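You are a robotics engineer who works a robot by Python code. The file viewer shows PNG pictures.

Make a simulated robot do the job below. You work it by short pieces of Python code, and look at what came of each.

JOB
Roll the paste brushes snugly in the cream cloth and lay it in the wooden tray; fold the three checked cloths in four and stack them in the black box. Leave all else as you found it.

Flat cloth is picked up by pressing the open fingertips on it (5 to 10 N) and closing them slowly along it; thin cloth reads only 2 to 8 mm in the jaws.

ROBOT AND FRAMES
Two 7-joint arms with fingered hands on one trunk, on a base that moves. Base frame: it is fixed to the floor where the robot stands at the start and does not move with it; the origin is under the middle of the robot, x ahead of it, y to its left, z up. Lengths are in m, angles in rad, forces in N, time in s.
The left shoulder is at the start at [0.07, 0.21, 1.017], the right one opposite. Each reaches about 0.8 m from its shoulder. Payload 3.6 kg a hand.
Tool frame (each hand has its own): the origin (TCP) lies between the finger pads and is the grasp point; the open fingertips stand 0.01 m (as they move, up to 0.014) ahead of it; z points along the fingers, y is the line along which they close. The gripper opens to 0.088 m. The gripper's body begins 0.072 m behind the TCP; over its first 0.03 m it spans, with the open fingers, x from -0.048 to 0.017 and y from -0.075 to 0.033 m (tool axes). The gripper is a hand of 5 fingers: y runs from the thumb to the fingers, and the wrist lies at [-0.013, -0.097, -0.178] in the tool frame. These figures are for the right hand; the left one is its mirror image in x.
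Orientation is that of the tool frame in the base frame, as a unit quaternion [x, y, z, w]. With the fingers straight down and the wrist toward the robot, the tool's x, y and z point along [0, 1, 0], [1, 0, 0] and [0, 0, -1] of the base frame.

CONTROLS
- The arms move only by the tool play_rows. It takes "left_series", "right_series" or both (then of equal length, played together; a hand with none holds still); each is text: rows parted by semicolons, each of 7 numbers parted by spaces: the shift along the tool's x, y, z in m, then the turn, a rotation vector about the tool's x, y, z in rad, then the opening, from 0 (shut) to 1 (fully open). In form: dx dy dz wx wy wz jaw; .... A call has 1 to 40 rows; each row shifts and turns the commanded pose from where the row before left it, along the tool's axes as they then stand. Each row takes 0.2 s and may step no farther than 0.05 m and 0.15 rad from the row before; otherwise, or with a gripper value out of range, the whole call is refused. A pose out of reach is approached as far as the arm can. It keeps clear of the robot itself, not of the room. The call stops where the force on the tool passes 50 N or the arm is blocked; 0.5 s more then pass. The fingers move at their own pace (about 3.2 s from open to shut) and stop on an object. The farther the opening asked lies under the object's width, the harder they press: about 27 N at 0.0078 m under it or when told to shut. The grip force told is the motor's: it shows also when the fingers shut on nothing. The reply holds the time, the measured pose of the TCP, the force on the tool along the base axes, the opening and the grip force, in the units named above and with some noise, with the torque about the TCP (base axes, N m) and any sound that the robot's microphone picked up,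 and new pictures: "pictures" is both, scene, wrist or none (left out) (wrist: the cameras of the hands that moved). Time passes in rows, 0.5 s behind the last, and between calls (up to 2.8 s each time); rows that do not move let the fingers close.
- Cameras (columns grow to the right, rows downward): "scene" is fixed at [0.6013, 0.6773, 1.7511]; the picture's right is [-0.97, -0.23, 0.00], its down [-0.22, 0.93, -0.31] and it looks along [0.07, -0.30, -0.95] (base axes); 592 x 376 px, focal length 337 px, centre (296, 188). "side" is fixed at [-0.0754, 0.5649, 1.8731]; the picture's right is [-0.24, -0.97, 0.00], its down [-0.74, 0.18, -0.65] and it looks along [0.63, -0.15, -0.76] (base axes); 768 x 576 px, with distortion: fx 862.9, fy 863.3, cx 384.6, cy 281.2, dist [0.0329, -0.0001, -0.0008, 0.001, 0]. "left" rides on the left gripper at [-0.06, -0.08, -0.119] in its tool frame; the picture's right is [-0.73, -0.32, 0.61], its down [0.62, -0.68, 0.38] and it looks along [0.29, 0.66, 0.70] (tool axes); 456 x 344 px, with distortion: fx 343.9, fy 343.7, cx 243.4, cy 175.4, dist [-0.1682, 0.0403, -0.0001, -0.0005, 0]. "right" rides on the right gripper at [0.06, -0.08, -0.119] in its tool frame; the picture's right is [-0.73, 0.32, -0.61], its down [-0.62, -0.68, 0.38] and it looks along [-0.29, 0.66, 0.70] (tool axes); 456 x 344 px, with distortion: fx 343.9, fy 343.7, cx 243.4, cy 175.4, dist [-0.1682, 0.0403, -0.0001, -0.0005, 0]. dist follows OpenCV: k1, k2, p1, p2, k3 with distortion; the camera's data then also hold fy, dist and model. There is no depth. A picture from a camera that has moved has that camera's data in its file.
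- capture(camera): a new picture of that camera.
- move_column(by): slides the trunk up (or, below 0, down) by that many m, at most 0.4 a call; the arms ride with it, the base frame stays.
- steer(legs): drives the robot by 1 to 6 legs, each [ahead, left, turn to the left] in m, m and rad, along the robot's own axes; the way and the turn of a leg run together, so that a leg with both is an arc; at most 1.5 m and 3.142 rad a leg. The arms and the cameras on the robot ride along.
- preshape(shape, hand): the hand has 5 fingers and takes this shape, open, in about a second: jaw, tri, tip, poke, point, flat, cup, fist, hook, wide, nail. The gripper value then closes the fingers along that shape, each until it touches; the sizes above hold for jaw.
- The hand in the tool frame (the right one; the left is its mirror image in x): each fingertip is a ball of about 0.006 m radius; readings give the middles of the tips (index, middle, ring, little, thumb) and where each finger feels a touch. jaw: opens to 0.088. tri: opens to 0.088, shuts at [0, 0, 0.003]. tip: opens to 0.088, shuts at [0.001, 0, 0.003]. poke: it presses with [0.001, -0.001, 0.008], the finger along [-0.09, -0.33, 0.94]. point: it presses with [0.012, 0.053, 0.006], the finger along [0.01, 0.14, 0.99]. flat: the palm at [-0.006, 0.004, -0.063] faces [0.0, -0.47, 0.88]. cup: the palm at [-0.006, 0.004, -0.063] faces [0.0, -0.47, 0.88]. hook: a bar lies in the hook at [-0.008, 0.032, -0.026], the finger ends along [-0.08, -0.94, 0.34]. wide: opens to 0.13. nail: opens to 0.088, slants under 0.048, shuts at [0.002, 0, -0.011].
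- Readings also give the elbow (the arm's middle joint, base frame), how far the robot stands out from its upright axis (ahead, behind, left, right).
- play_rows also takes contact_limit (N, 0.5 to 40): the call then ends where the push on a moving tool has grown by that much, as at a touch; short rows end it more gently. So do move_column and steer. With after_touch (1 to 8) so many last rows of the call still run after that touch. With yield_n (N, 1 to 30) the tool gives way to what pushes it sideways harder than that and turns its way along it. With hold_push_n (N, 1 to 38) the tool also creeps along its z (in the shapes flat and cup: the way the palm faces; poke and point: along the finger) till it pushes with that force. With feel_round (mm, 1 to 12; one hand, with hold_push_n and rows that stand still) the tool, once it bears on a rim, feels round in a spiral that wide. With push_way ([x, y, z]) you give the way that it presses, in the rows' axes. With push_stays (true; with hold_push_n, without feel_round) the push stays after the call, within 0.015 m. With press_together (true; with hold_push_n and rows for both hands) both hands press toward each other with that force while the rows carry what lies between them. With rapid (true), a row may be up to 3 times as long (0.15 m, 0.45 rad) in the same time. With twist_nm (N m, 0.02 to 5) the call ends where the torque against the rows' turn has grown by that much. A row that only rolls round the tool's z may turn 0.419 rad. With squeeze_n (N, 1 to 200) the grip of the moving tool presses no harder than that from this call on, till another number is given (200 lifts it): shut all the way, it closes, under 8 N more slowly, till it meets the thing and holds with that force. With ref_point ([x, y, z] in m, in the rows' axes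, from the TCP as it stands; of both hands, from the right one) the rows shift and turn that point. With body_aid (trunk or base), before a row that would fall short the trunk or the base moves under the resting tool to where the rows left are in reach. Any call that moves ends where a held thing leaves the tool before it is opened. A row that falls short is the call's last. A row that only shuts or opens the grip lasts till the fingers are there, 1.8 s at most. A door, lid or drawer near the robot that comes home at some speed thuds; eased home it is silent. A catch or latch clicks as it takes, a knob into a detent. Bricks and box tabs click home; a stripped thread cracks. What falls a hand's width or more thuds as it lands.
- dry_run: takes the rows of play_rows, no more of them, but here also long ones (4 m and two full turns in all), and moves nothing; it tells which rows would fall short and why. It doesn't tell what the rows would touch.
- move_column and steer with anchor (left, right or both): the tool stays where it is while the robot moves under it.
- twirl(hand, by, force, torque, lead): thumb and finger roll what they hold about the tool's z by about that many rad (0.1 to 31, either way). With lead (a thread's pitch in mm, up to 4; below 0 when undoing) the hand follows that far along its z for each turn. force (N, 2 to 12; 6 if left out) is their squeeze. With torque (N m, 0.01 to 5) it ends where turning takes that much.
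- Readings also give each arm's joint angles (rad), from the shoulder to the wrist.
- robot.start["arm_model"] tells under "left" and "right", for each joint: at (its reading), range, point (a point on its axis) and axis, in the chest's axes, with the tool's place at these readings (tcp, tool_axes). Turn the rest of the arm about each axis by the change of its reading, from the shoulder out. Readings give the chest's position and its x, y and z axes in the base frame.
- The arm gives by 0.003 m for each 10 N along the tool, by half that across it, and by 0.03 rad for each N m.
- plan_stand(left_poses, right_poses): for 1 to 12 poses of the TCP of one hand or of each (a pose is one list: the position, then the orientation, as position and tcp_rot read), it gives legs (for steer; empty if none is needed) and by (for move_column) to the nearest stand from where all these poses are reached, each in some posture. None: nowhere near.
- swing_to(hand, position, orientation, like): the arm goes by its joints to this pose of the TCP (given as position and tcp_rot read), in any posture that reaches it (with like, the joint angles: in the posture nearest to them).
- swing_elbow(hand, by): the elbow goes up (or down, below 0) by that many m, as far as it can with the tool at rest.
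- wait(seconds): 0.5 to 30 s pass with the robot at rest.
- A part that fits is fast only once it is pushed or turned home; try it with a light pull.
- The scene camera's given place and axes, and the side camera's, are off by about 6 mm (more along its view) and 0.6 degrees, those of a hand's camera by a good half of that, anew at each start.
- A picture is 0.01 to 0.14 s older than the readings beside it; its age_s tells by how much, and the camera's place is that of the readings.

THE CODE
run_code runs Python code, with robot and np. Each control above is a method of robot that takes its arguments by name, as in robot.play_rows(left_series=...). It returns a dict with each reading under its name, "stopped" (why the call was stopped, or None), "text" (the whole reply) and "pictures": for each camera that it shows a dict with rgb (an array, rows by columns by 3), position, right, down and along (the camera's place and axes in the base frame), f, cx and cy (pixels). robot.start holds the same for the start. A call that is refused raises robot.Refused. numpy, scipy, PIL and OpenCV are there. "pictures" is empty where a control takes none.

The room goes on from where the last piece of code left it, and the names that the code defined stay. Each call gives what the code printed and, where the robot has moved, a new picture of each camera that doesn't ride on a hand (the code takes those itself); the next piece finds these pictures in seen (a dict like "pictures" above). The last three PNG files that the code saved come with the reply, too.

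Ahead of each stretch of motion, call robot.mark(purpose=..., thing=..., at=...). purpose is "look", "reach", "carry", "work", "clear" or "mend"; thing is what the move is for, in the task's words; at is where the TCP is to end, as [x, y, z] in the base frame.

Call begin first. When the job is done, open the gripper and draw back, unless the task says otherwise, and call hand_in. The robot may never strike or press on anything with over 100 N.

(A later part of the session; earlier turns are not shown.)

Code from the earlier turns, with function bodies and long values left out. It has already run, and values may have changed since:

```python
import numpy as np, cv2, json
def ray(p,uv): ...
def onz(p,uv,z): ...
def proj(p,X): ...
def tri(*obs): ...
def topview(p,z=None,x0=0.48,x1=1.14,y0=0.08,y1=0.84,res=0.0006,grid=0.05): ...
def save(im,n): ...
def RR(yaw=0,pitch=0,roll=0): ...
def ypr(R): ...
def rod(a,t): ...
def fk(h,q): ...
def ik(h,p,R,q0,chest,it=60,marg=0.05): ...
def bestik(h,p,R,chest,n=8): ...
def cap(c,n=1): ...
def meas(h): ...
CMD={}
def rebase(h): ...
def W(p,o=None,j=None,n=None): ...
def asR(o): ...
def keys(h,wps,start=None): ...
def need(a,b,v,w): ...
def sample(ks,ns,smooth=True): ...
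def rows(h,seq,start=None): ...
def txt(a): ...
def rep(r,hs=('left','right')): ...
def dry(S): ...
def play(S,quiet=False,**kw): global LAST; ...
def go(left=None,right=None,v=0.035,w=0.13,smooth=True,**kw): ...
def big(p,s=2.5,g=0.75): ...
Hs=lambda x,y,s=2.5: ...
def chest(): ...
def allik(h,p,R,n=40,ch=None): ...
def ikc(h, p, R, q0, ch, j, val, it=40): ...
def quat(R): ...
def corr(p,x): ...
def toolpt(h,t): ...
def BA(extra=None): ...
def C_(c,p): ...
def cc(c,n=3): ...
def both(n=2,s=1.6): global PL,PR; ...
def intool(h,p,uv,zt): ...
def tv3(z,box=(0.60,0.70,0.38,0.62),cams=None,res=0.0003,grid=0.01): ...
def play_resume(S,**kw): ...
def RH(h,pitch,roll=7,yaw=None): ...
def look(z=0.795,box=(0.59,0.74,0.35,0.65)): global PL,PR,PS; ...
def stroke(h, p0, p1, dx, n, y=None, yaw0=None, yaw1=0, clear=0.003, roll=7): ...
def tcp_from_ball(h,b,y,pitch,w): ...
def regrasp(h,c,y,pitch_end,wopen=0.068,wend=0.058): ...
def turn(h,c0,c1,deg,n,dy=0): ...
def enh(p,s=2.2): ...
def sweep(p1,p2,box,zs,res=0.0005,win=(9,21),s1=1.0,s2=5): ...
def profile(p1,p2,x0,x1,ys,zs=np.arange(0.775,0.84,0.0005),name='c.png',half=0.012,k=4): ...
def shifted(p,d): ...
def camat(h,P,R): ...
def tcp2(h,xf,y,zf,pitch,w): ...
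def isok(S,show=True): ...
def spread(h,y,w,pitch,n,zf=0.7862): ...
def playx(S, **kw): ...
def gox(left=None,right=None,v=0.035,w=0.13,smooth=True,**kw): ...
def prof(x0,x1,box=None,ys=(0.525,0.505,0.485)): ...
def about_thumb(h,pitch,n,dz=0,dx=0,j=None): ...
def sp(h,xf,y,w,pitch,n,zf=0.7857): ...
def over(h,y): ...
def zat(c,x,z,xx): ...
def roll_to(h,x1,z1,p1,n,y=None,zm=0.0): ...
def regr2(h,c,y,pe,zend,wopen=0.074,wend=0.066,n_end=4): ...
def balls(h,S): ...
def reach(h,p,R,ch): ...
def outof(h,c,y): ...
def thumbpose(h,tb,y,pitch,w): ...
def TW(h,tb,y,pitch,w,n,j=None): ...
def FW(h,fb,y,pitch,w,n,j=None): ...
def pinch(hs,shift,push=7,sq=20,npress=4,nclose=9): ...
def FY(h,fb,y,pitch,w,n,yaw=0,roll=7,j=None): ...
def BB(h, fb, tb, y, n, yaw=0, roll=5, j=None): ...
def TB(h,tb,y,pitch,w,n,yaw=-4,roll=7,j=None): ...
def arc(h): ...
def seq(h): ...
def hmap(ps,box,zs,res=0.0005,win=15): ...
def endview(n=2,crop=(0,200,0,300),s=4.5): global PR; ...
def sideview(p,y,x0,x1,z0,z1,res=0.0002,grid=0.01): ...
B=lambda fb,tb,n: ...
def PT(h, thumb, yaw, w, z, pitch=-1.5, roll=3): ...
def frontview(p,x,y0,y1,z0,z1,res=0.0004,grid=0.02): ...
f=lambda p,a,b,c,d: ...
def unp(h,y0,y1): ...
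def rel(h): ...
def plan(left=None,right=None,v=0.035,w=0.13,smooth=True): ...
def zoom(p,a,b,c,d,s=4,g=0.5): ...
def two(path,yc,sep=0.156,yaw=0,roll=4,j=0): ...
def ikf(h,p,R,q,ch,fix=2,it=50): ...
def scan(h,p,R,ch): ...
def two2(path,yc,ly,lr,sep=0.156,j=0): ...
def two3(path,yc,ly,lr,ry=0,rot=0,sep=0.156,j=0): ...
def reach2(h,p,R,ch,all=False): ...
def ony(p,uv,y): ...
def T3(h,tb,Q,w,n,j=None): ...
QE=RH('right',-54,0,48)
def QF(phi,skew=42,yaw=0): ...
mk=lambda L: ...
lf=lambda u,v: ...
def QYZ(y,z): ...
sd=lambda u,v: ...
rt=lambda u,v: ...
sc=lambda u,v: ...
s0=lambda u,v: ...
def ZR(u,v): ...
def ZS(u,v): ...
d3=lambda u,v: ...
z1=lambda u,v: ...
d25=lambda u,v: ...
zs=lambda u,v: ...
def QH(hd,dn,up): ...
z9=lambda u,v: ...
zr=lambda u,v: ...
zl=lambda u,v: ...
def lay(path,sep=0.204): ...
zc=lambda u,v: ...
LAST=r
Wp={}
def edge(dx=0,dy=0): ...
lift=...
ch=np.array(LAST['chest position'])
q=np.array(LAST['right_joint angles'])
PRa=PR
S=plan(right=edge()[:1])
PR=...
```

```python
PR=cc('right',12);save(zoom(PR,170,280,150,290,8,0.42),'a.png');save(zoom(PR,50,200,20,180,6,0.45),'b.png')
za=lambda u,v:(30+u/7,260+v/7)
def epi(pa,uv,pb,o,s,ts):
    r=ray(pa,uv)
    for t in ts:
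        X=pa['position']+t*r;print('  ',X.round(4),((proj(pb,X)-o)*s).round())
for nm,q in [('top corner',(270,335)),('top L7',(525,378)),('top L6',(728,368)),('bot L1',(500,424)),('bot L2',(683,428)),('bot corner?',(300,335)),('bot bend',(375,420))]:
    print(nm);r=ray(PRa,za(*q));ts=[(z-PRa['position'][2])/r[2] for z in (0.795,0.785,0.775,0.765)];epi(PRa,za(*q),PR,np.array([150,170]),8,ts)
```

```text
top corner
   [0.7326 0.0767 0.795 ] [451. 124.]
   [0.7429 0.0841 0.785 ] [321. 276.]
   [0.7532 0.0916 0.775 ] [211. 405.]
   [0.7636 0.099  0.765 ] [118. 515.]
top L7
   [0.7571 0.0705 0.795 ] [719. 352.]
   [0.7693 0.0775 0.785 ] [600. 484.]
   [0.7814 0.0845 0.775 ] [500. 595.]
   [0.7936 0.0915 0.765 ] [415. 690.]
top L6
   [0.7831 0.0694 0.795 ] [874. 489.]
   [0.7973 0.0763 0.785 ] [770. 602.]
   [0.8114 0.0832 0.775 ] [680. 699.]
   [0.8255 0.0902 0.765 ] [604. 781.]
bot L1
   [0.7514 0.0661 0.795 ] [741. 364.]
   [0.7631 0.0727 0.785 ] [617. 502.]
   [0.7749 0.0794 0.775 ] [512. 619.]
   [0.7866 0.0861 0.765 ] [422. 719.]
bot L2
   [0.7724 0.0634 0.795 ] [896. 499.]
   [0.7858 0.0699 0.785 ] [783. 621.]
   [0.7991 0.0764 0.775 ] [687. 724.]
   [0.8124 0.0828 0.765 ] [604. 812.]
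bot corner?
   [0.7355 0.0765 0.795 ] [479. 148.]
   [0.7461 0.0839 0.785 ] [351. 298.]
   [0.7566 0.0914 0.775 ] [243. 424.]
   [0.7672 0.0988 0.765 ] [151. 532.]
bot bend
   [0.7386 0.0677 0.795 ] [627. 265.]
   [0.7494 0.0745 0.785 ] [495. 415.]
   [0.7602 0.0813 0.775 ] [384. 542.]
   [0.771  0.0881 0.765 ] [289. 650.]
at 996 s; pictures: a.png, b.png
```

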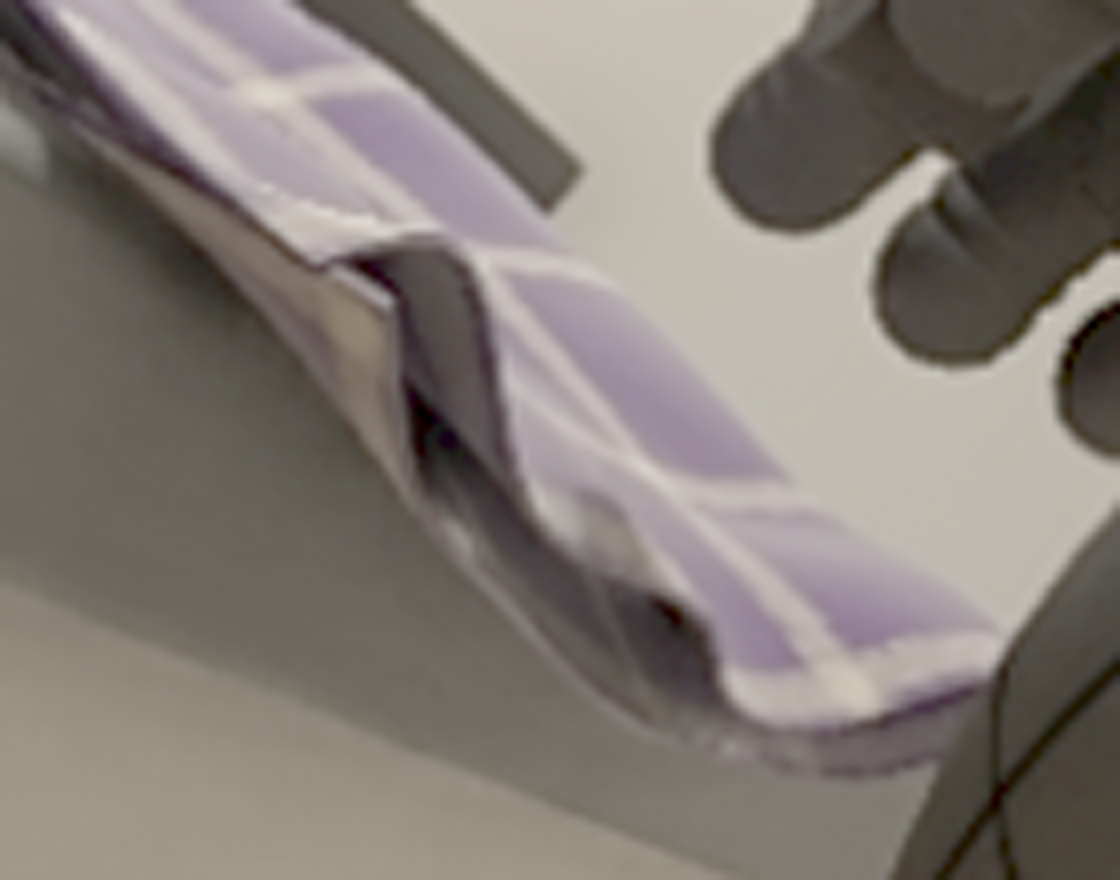

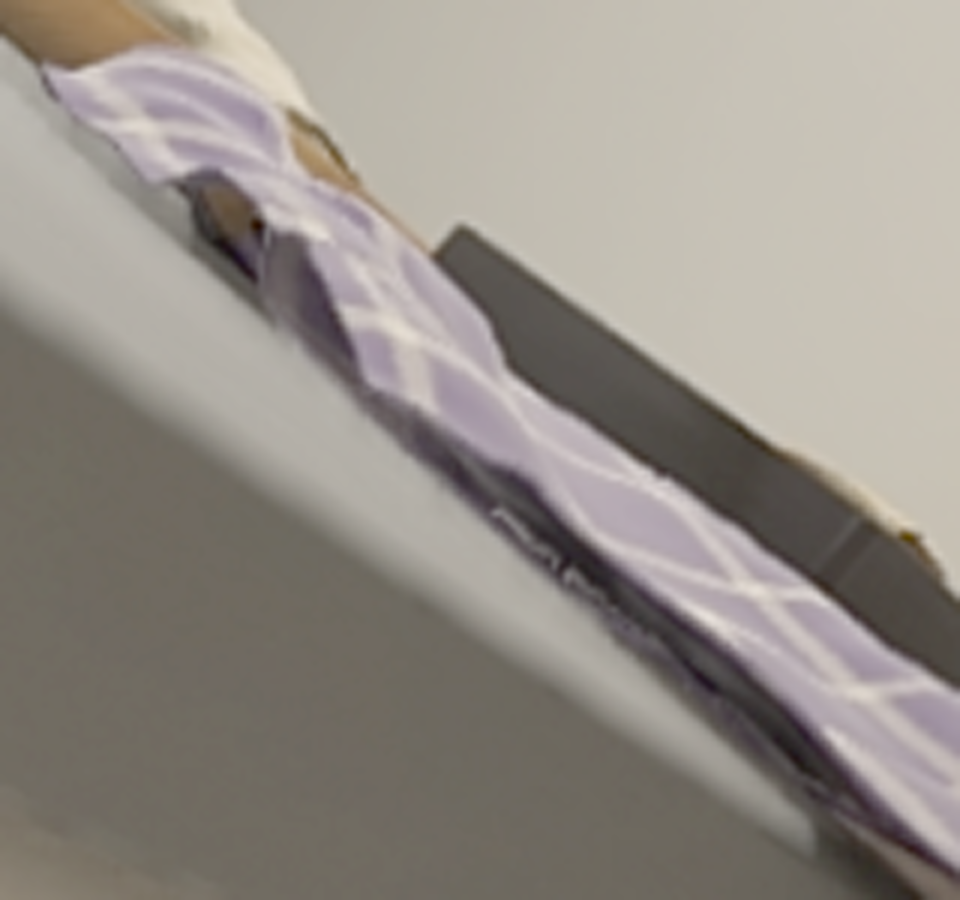

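```python
S=plan(right=edge(0.011,0.001)[1:],smooth=False)
if isok(S):
    playx(S,squeeze_n=14,contact_limit=12) if False else playx(S,squeeze_n=14)
    PR=cc('right',6);save(big(PR,3,0.5),'a.png')
    PS=cc('side',4);save(zoom(PS,220,320,470,620,7,0.6),'b.png')
```

```text
t 998.4 stopped None {'chest position': [0.3036, 0.4734, 1.1574]}
  right [0.7986 0.0952 0.793 ] ypr [ 47.9 -54.1  -0.2] err mm [ 0.1  0.4 -0.3] F [0.7, 0.0, 1.2] w 0.0 g 1.0 q [ 0.14  0.69  0.04  0.96  2.4  -1.28 -1.9 ] el [0.431, 0.068, 0.928] {"right joints allow a turn about the tool's z of": [1.571, -0.175]}
at 999 s; pictures: scene, side, a.png, b.png
```

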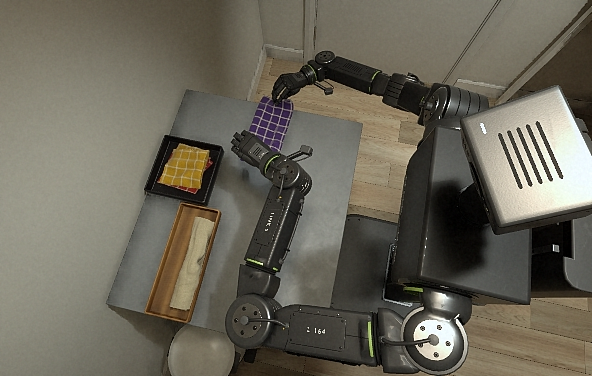

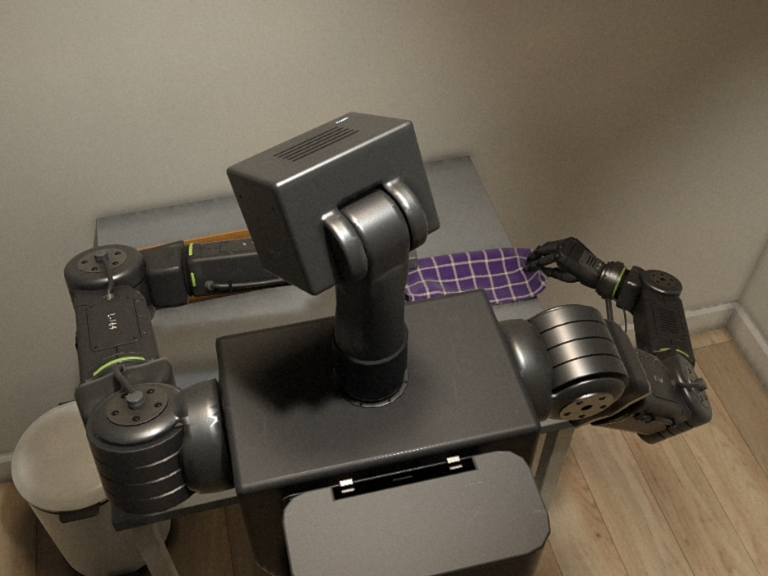

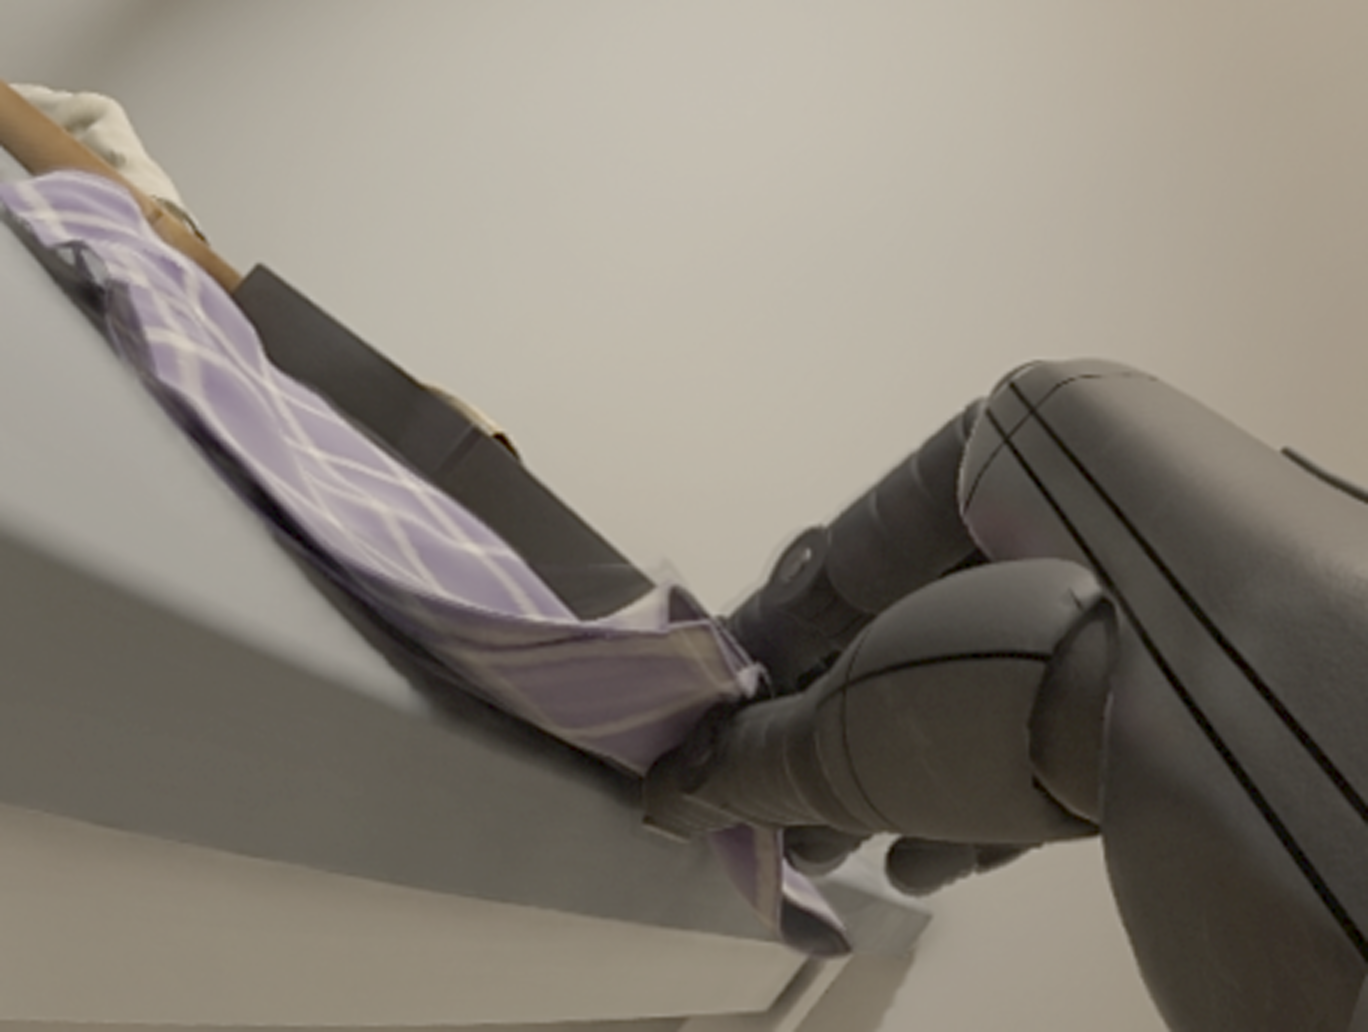

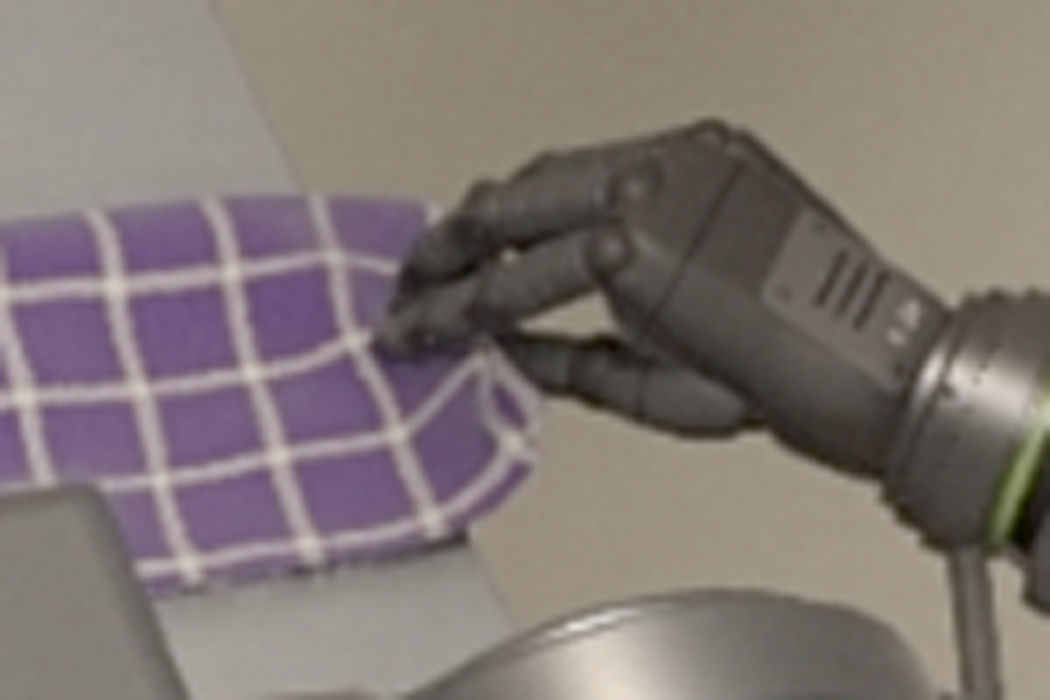

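```python
robot.mark(purpose='carry',thing='purple checked cloth',at=[0.998,0.333,1.075])
P,R=CMD['right']
S=plan(right=[W(P,R,0,1),W((0.80,0.098,0.817),QE,0,2),W((0.802,0.127,0.88),QF(36,42,-8),0,4),W((0.808,0.19,0.97),QF(18,42,-3),0,4)],
       left=[W((0.80,0.345,0.956),RH('left',-28,12,-22),0.45,1),W((0.805,0.39,0.958),RH('left',-28,12,-22),0.45,2),W((0.82,0.49,0.958),RH('left',-28,11,-22),0.5,4),W((0.835,0.572,0.945),RH('left',-29,10,-22),0.55,4)])
if isok(S):
    play(S,squeeze_n=14)
    PR=cc('right',4);save(big(PR,2.5,0.5),'a.png')
    PC=cc('scene',4);save(zoom(PC,70,190,210,320,8,0.6),'b.png')
    PL=cc('left',4);save(big(PL,2.5,0.5),'c.png')
```

```text
t 1003.3 stopped None {'chest position': [0.3033, 0.4745, 1.1569]}
  left [0.8361 0.5719 0.9445] ypr [-22.  -29.1 -10. ] err mm [ 1.1 -0.1 -0.5] F [2.1, 0.0, -1.6] w 0.0477 g 0.1 q [ 1.26  1.   -1.59  2.14  0.19 -0.65  1.43] el [0.553, 0.928, 1.099] {"left joints allow a turn about the tool's z of": [5.585, -1.745]}
  right [0.8078 0.191  0.9705] ypr [ 86.7 -18.3 -42. ] err mm [-0.2  1.   0.5] F [0.2, -2.2, 1.1] w 0.0 g 13.9 q [ 0.09  1.16 -0.07  1.94  1.95 -0.77 -1.57] el [0.409, -0.016, 1.035] {"right joints allow a turn about the tool's z of": [1.571, -3.491]}
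at 1003 s; pictures: scene, side, a.png, b.png, c.png
```

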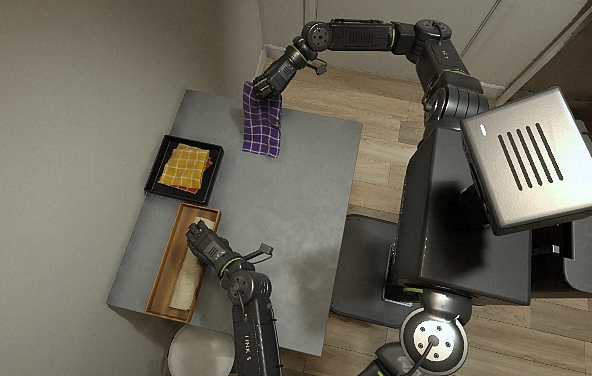

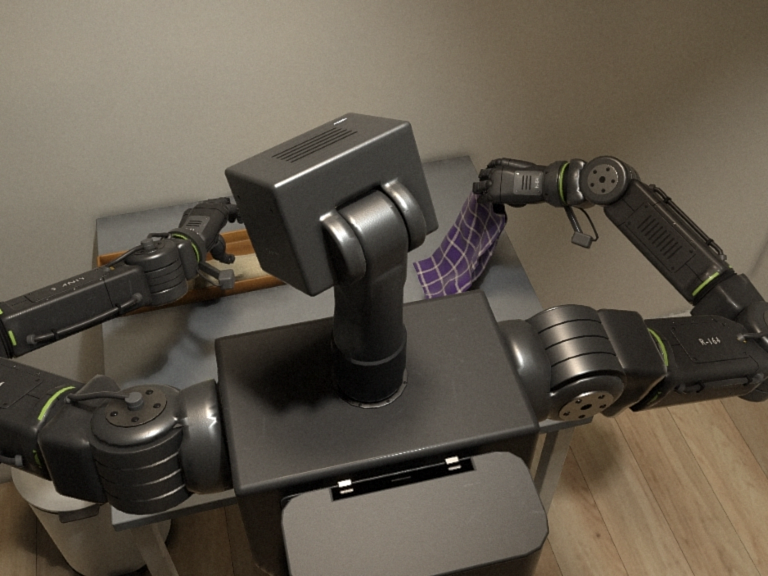

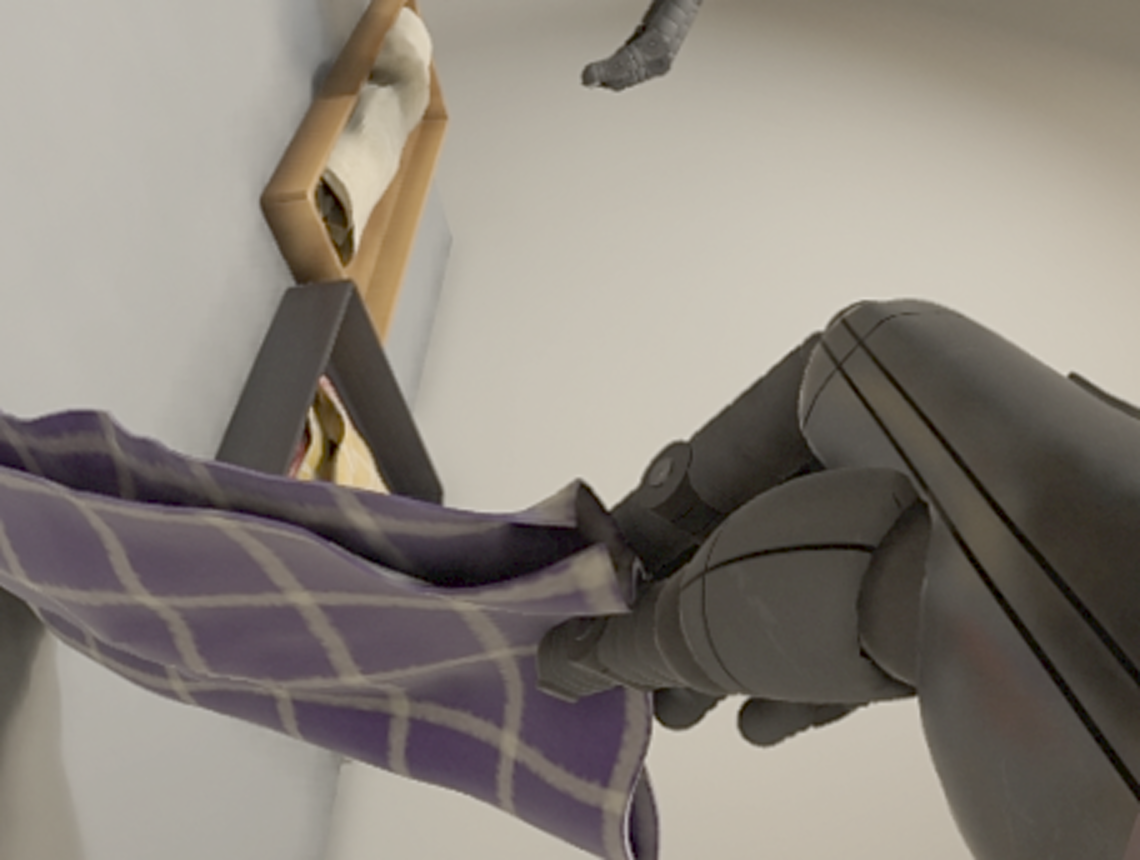

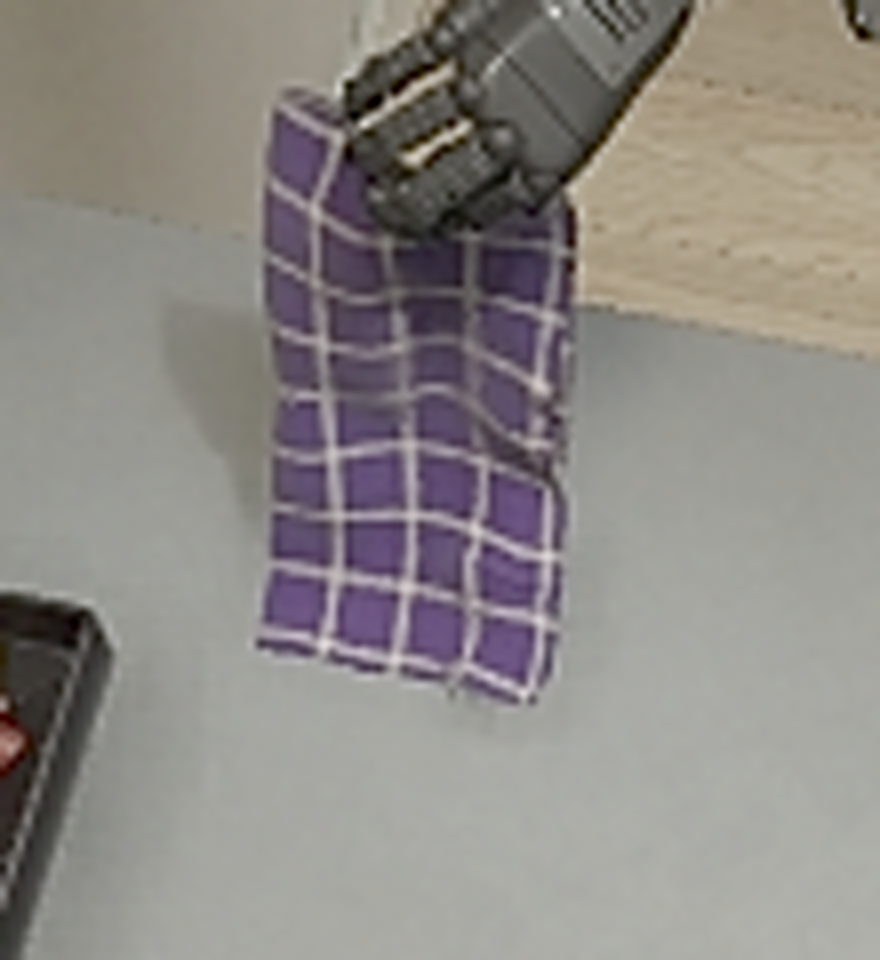

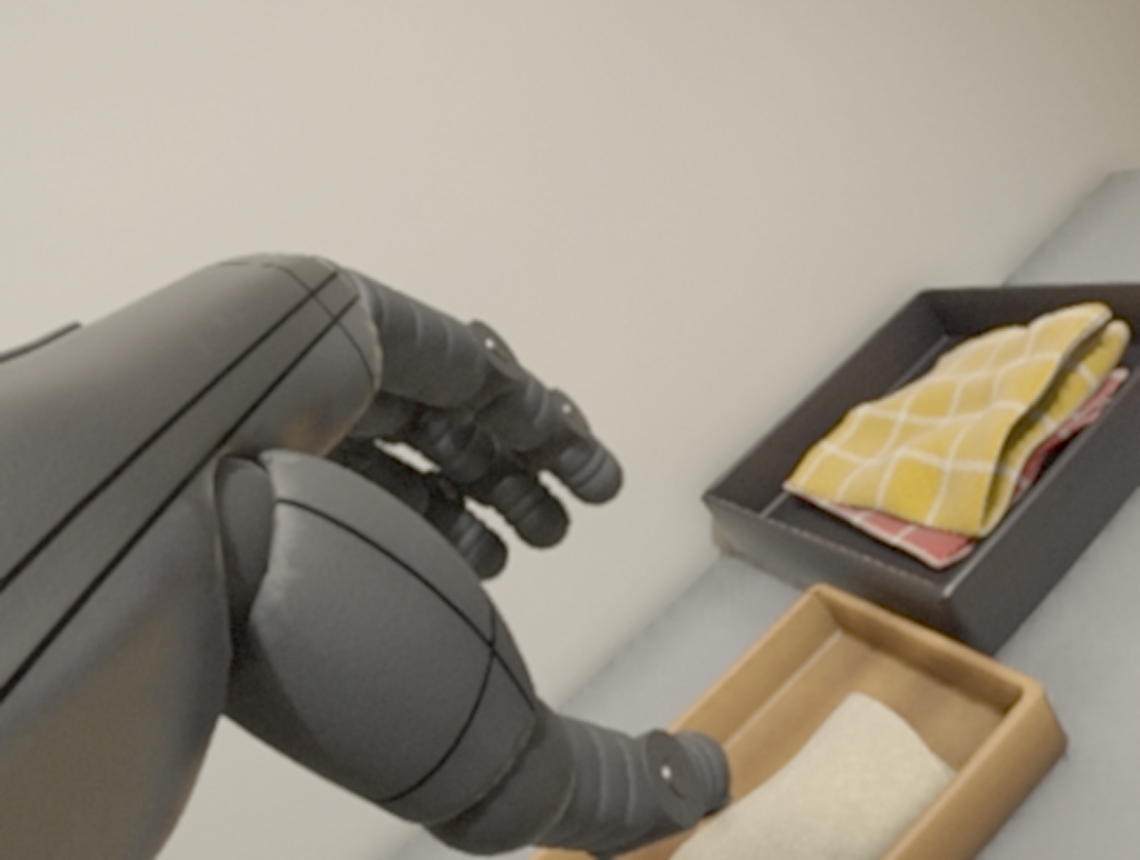

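```python
S=plan(right=[W((0.835,0.25,1.05),QF(3),0,4),W((0.885,0.285,1.08),QF(0),0,3),W((0.95,0.32,1.085),QF(0),0,4),W((1.0,0.335,1.078),QF(0),0,5)])
if isok(S):
    play(S);LAST=robot.wait(seconds=1)
    PR=cc('right',4);save(big(PR,2.5,0.5),'a.png')
    PC=cc('scene',4);save(zoom(PC,100,220,120,240,8,0.6),'b.png')
    PL=cc('left',4);save(big(PL,2.5,0.5),'c.png')
```

```text
t 1007.8 stopped None {'chest position': [0.3045, 0.4753, 1.1568]}
  right [1.0003 0.3353 1.0789] ypr [ 90.   -0.1 -41.9] err mm [0.3 0.3 0.9] F [0.4, -1.5, 1.6] w 0.0 g 14.3 q [ 1.28  0.49 -0.77  1.23  1.35 -1.18 -1.32] el [0.643, 0.136, 1.096] {"right joints allow a turn about the tool's z of": [2.618, -1.047]}
at 1009 s; pictures: scene, side, a.png, b.png, c.png
```

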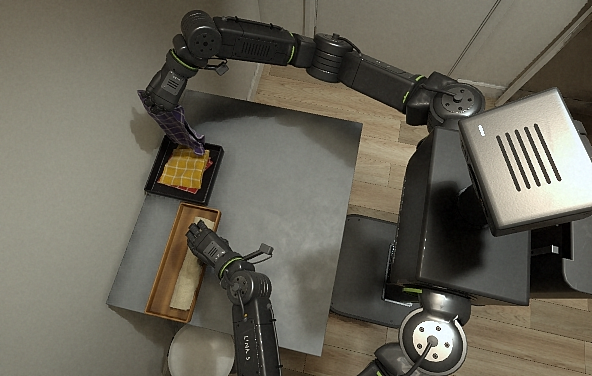

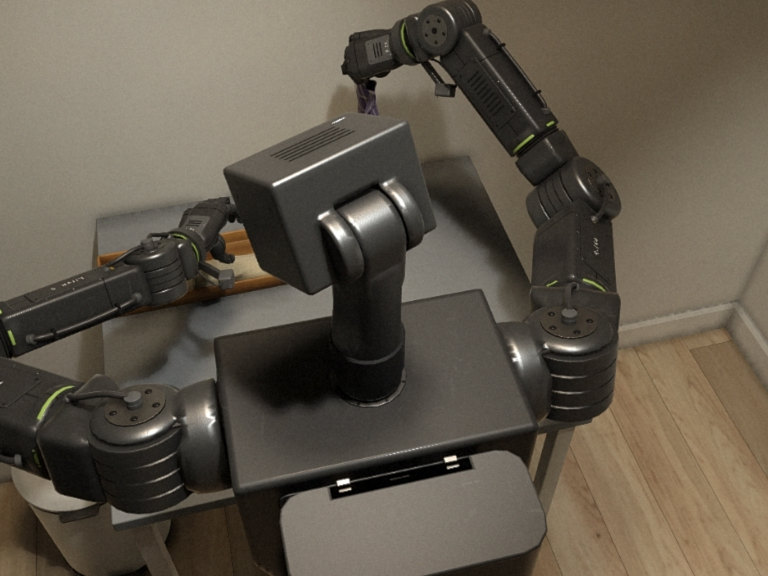

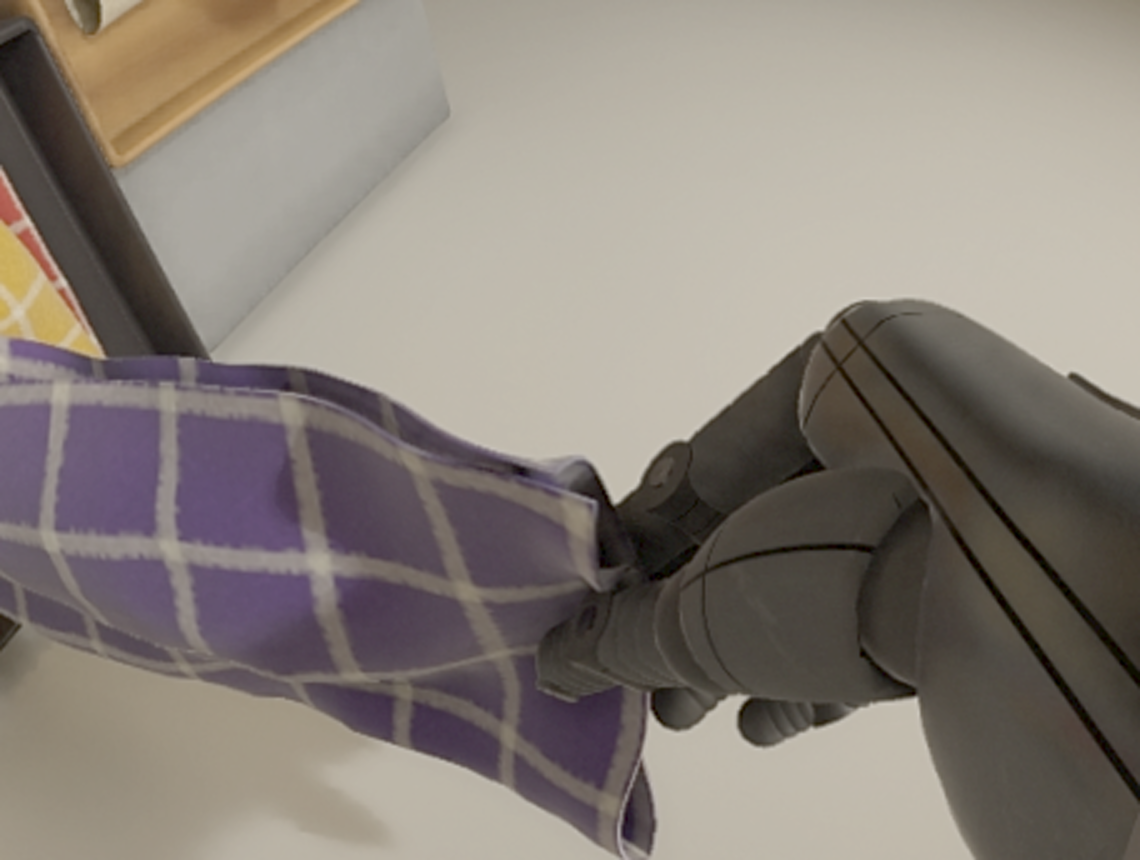

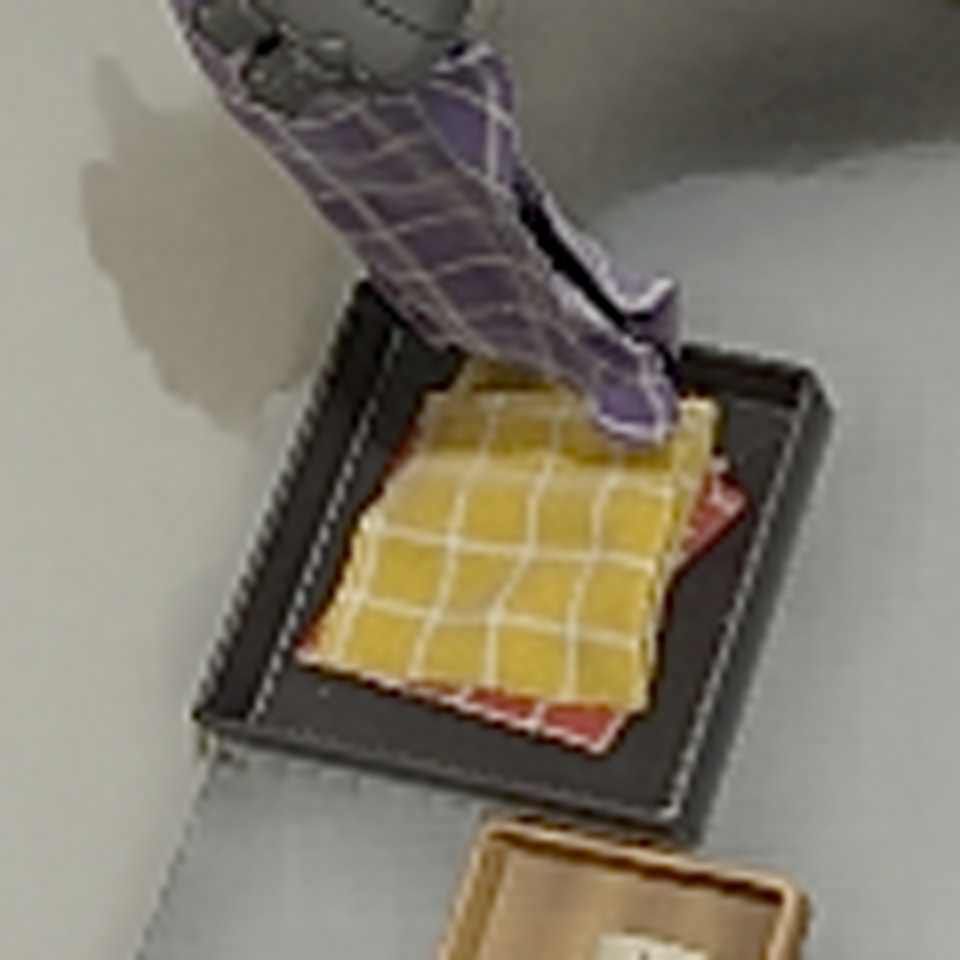

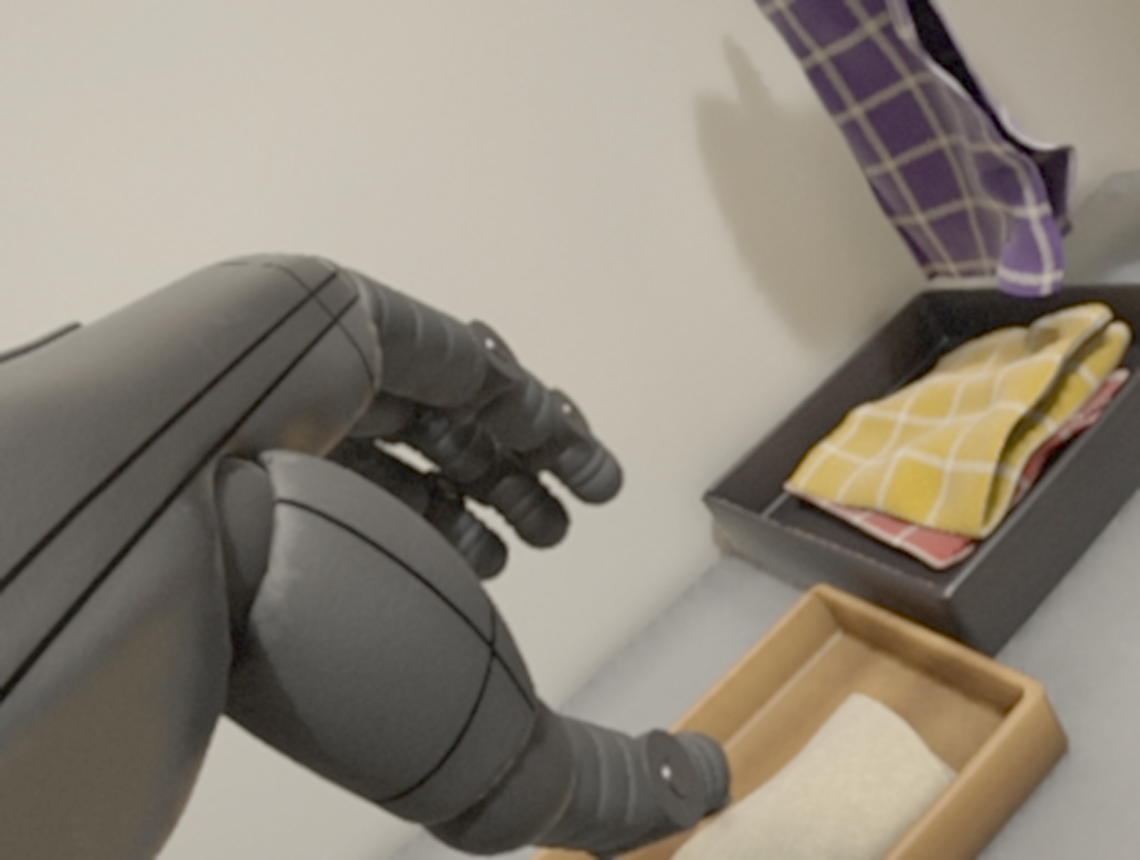

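```python
PL=cc('left',8);PC=cc('scene',8)
save(zoom(PL,20,140,340,456,9,0.55),'a.png');save(zoom(PC,120,165,160,215,19,0.55),'b.png')
```

```text
at 1009 s; pictures: a.png, b.png
```

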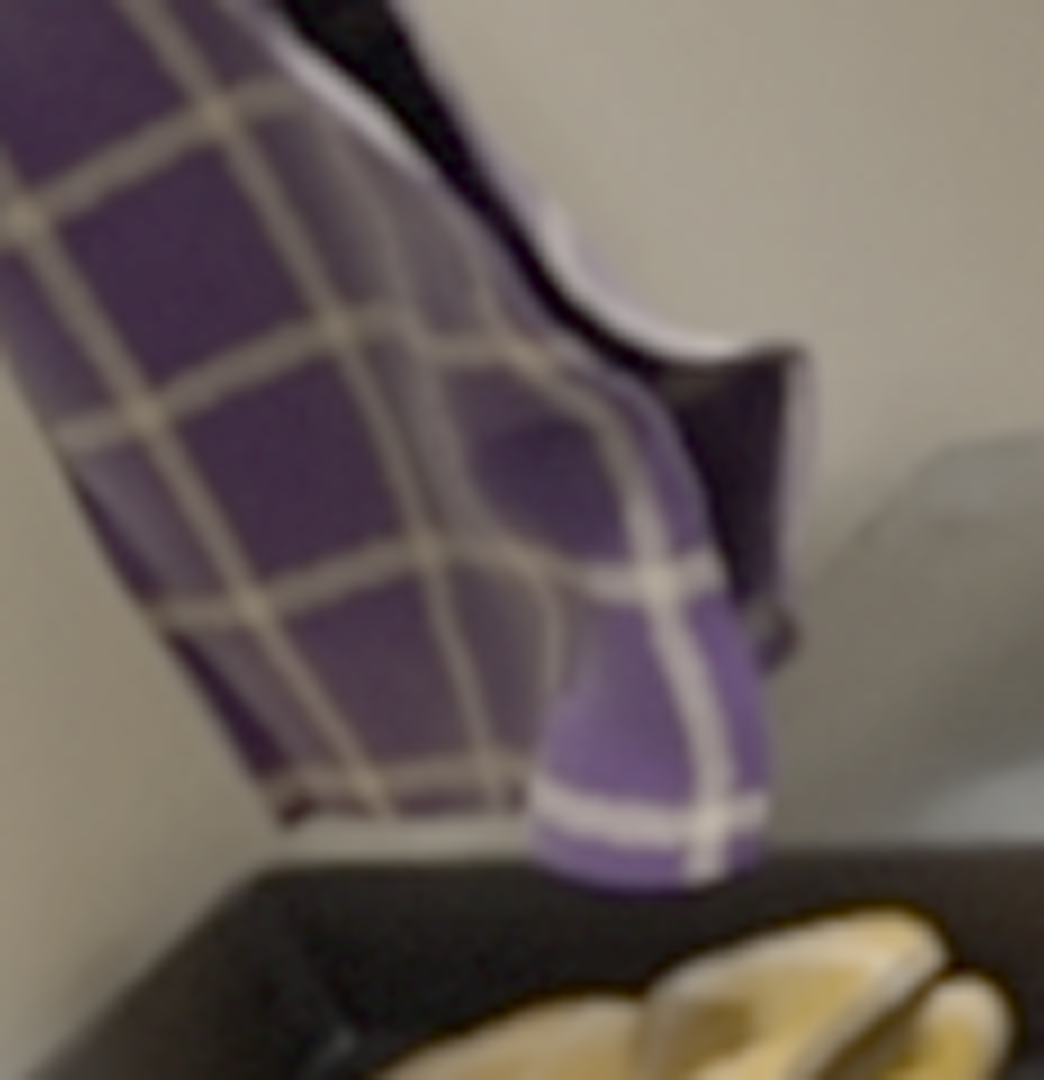

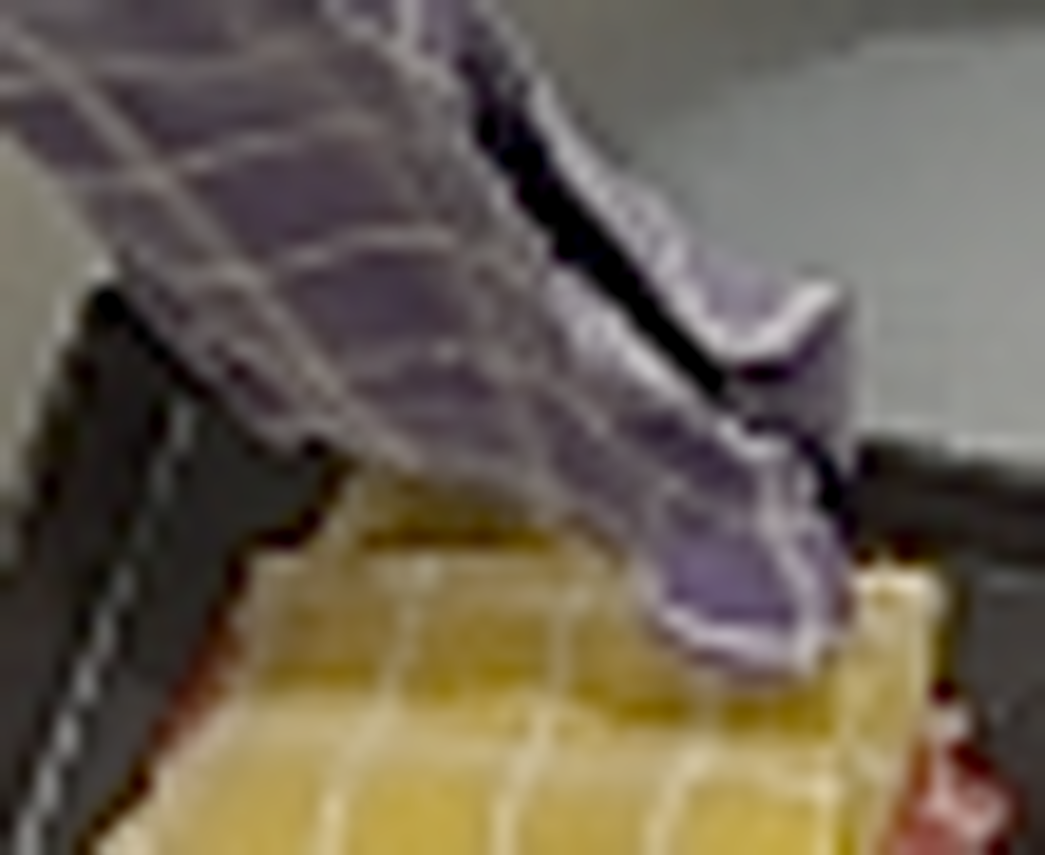

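```python
zl=lambda u,v:(340+u/9,20+v/9);zc=lambda u,v:(160+u/19,120+v/19)
for nm,a,b in [('Cx',(715,820),(815,650)),('C1',(655,580),(775,520)),('hemL7',(535,790),(650,610)),('far',(283,825),(285,440)),('L5',(370,780),(395,455)),('L6',(490,775),(545,495)),('L5b',(252,615),(335,385)),('L5c',(145,415),(255,280)),('D',(805,355),(840,290)),('D2',(790,660),(850,480))]:
    print(nm,tri((PL,zl(*a)),(PC,zc(*b))))
z8=lambda u,v:(120+u/8,100+v/8)
for nm,a,b in [('y1',(885,447),(500,612)),('y2',(950,460),(578,628)),('y3',(830,440),(437,603)),('y4',(905,400),(525,548)),('y5',(968,392),(598,555)),('y6',(957,355),(545,485)),('y7',(1020,355),(605,487)),('yc',(985,533),(648,703)),('yc2',(787,488),(305,655)),('yr',(1108,310),(690,410))]:
    print(nm,tri((PL,d25(*a)),(PC,z8(*b))))
```

```text
Cx (array([0.952 , 0.3476, 0.8573]), np.float64(0.0009527009768226296))
C1 (array([0.9542, 0.3383, 0.8829]), np.float64(0.0008841182569415617))
hemL7 (array([0.976 , 0.3485, 0.8626]), np.float64(0.0013731072736526111))
far (array([1.048 , 0.3282, 0.8459]), np.float64(0.0005933243198830928))
L5 (array([1.0269, 0.3288, 0.8525]), np.float64(0.0013213066233118994))
L6 (array([1.0018, 0.331 , 0.8539]), np.float64(0.0008843961634687475))
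L5b (array([1.0263, 0.332 , 0.8816]), np.float64(8.53476017195374e-05))
L5c (array([1.0286, 0.3301, 0.9112]), np.float64(0.000275353777274495))
D (array([0.9534, 0.3034, 0.8905]), np.float64(0.0007595981384983557))
D2 (array([0.9545, 0.3226, 0.8627]), np.float64(0.000547937488337354))
y1 (array([1.0043, 0.4187, 0.821 ]), np.float64(0.0024882912513113004))
y2 (array([0.9768, 0.4132, 0.8122]), np.float64(0.0003023469988583254))
y3 (array([1.0244, 0.4265, 0.831 ]), np.float64(0.0058207117140898525))
y4 (array([0.9993, 0.3985, 0.8335]), np.float64(0.0047813139432883334))
y5 (array([0.9711, 0.3917, 0.8331]), np.float64(0.0011825381388010266))
y6 (array([0.9986, 0.3691, 0.8327]), np.float64(0.0004827021731053415))
y7 (array([0.978 , 0.3592, 0.8243]), np.float64(0.003176977720632236))
yc (array([0.9488, 0.4316, 0.7958]), np.float64(0.0003257889752426295))
yc2 (array([1.079 , 0.4426, 0.7974]), np.float64(0.00011110001497887805))
yr (array([0.9577, 0.3218, 0.8217]), np.float64(0.002969222450578626))
at 1009 s; pictures: none, as the robot has not moved
```

```python
robot.mark(purpose='work',thing='purple checked cloth (second fold in the box)',at=[1.014,0.36,1.03])
S=plan(right=mk([(1.012,0.29,1.07,0,4),(1.015,0.272,1.042,0,4),(1.015,0.30,1.034,-2,3),(1.015,0.352,1.034,-4,6)]))
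if isok(S):
    play(S)
    PC=cc('scene',6);save(zoom(PC,115,205,135,230,10,0.6),'b.png')
    PL=cc('left',6);save(zoom(PL,30,240,260,456,5,0.5),'c.png')
```

```text
t 1012.9 stopped None {'chest position': [0.3046, 0.4757, 1.1568]}
  right [1.0158 0.3517 1.034 ] ypr [ 89.9   4.  -42.2] err mm [ 0.8 -0.3  0. ] F [0.3, -2.8, 1.6] w 0.0 g 14.2 q [ 1.24  0.42 -0.8   1.16  1.26 -1.13 -1.36] el [0.649, 0.157, 1.082] {"right joints allow a turn about the tool's z of": [2.618, -0.873]}
at 1013 s; pictures: scene, side, b.png, c.png
```

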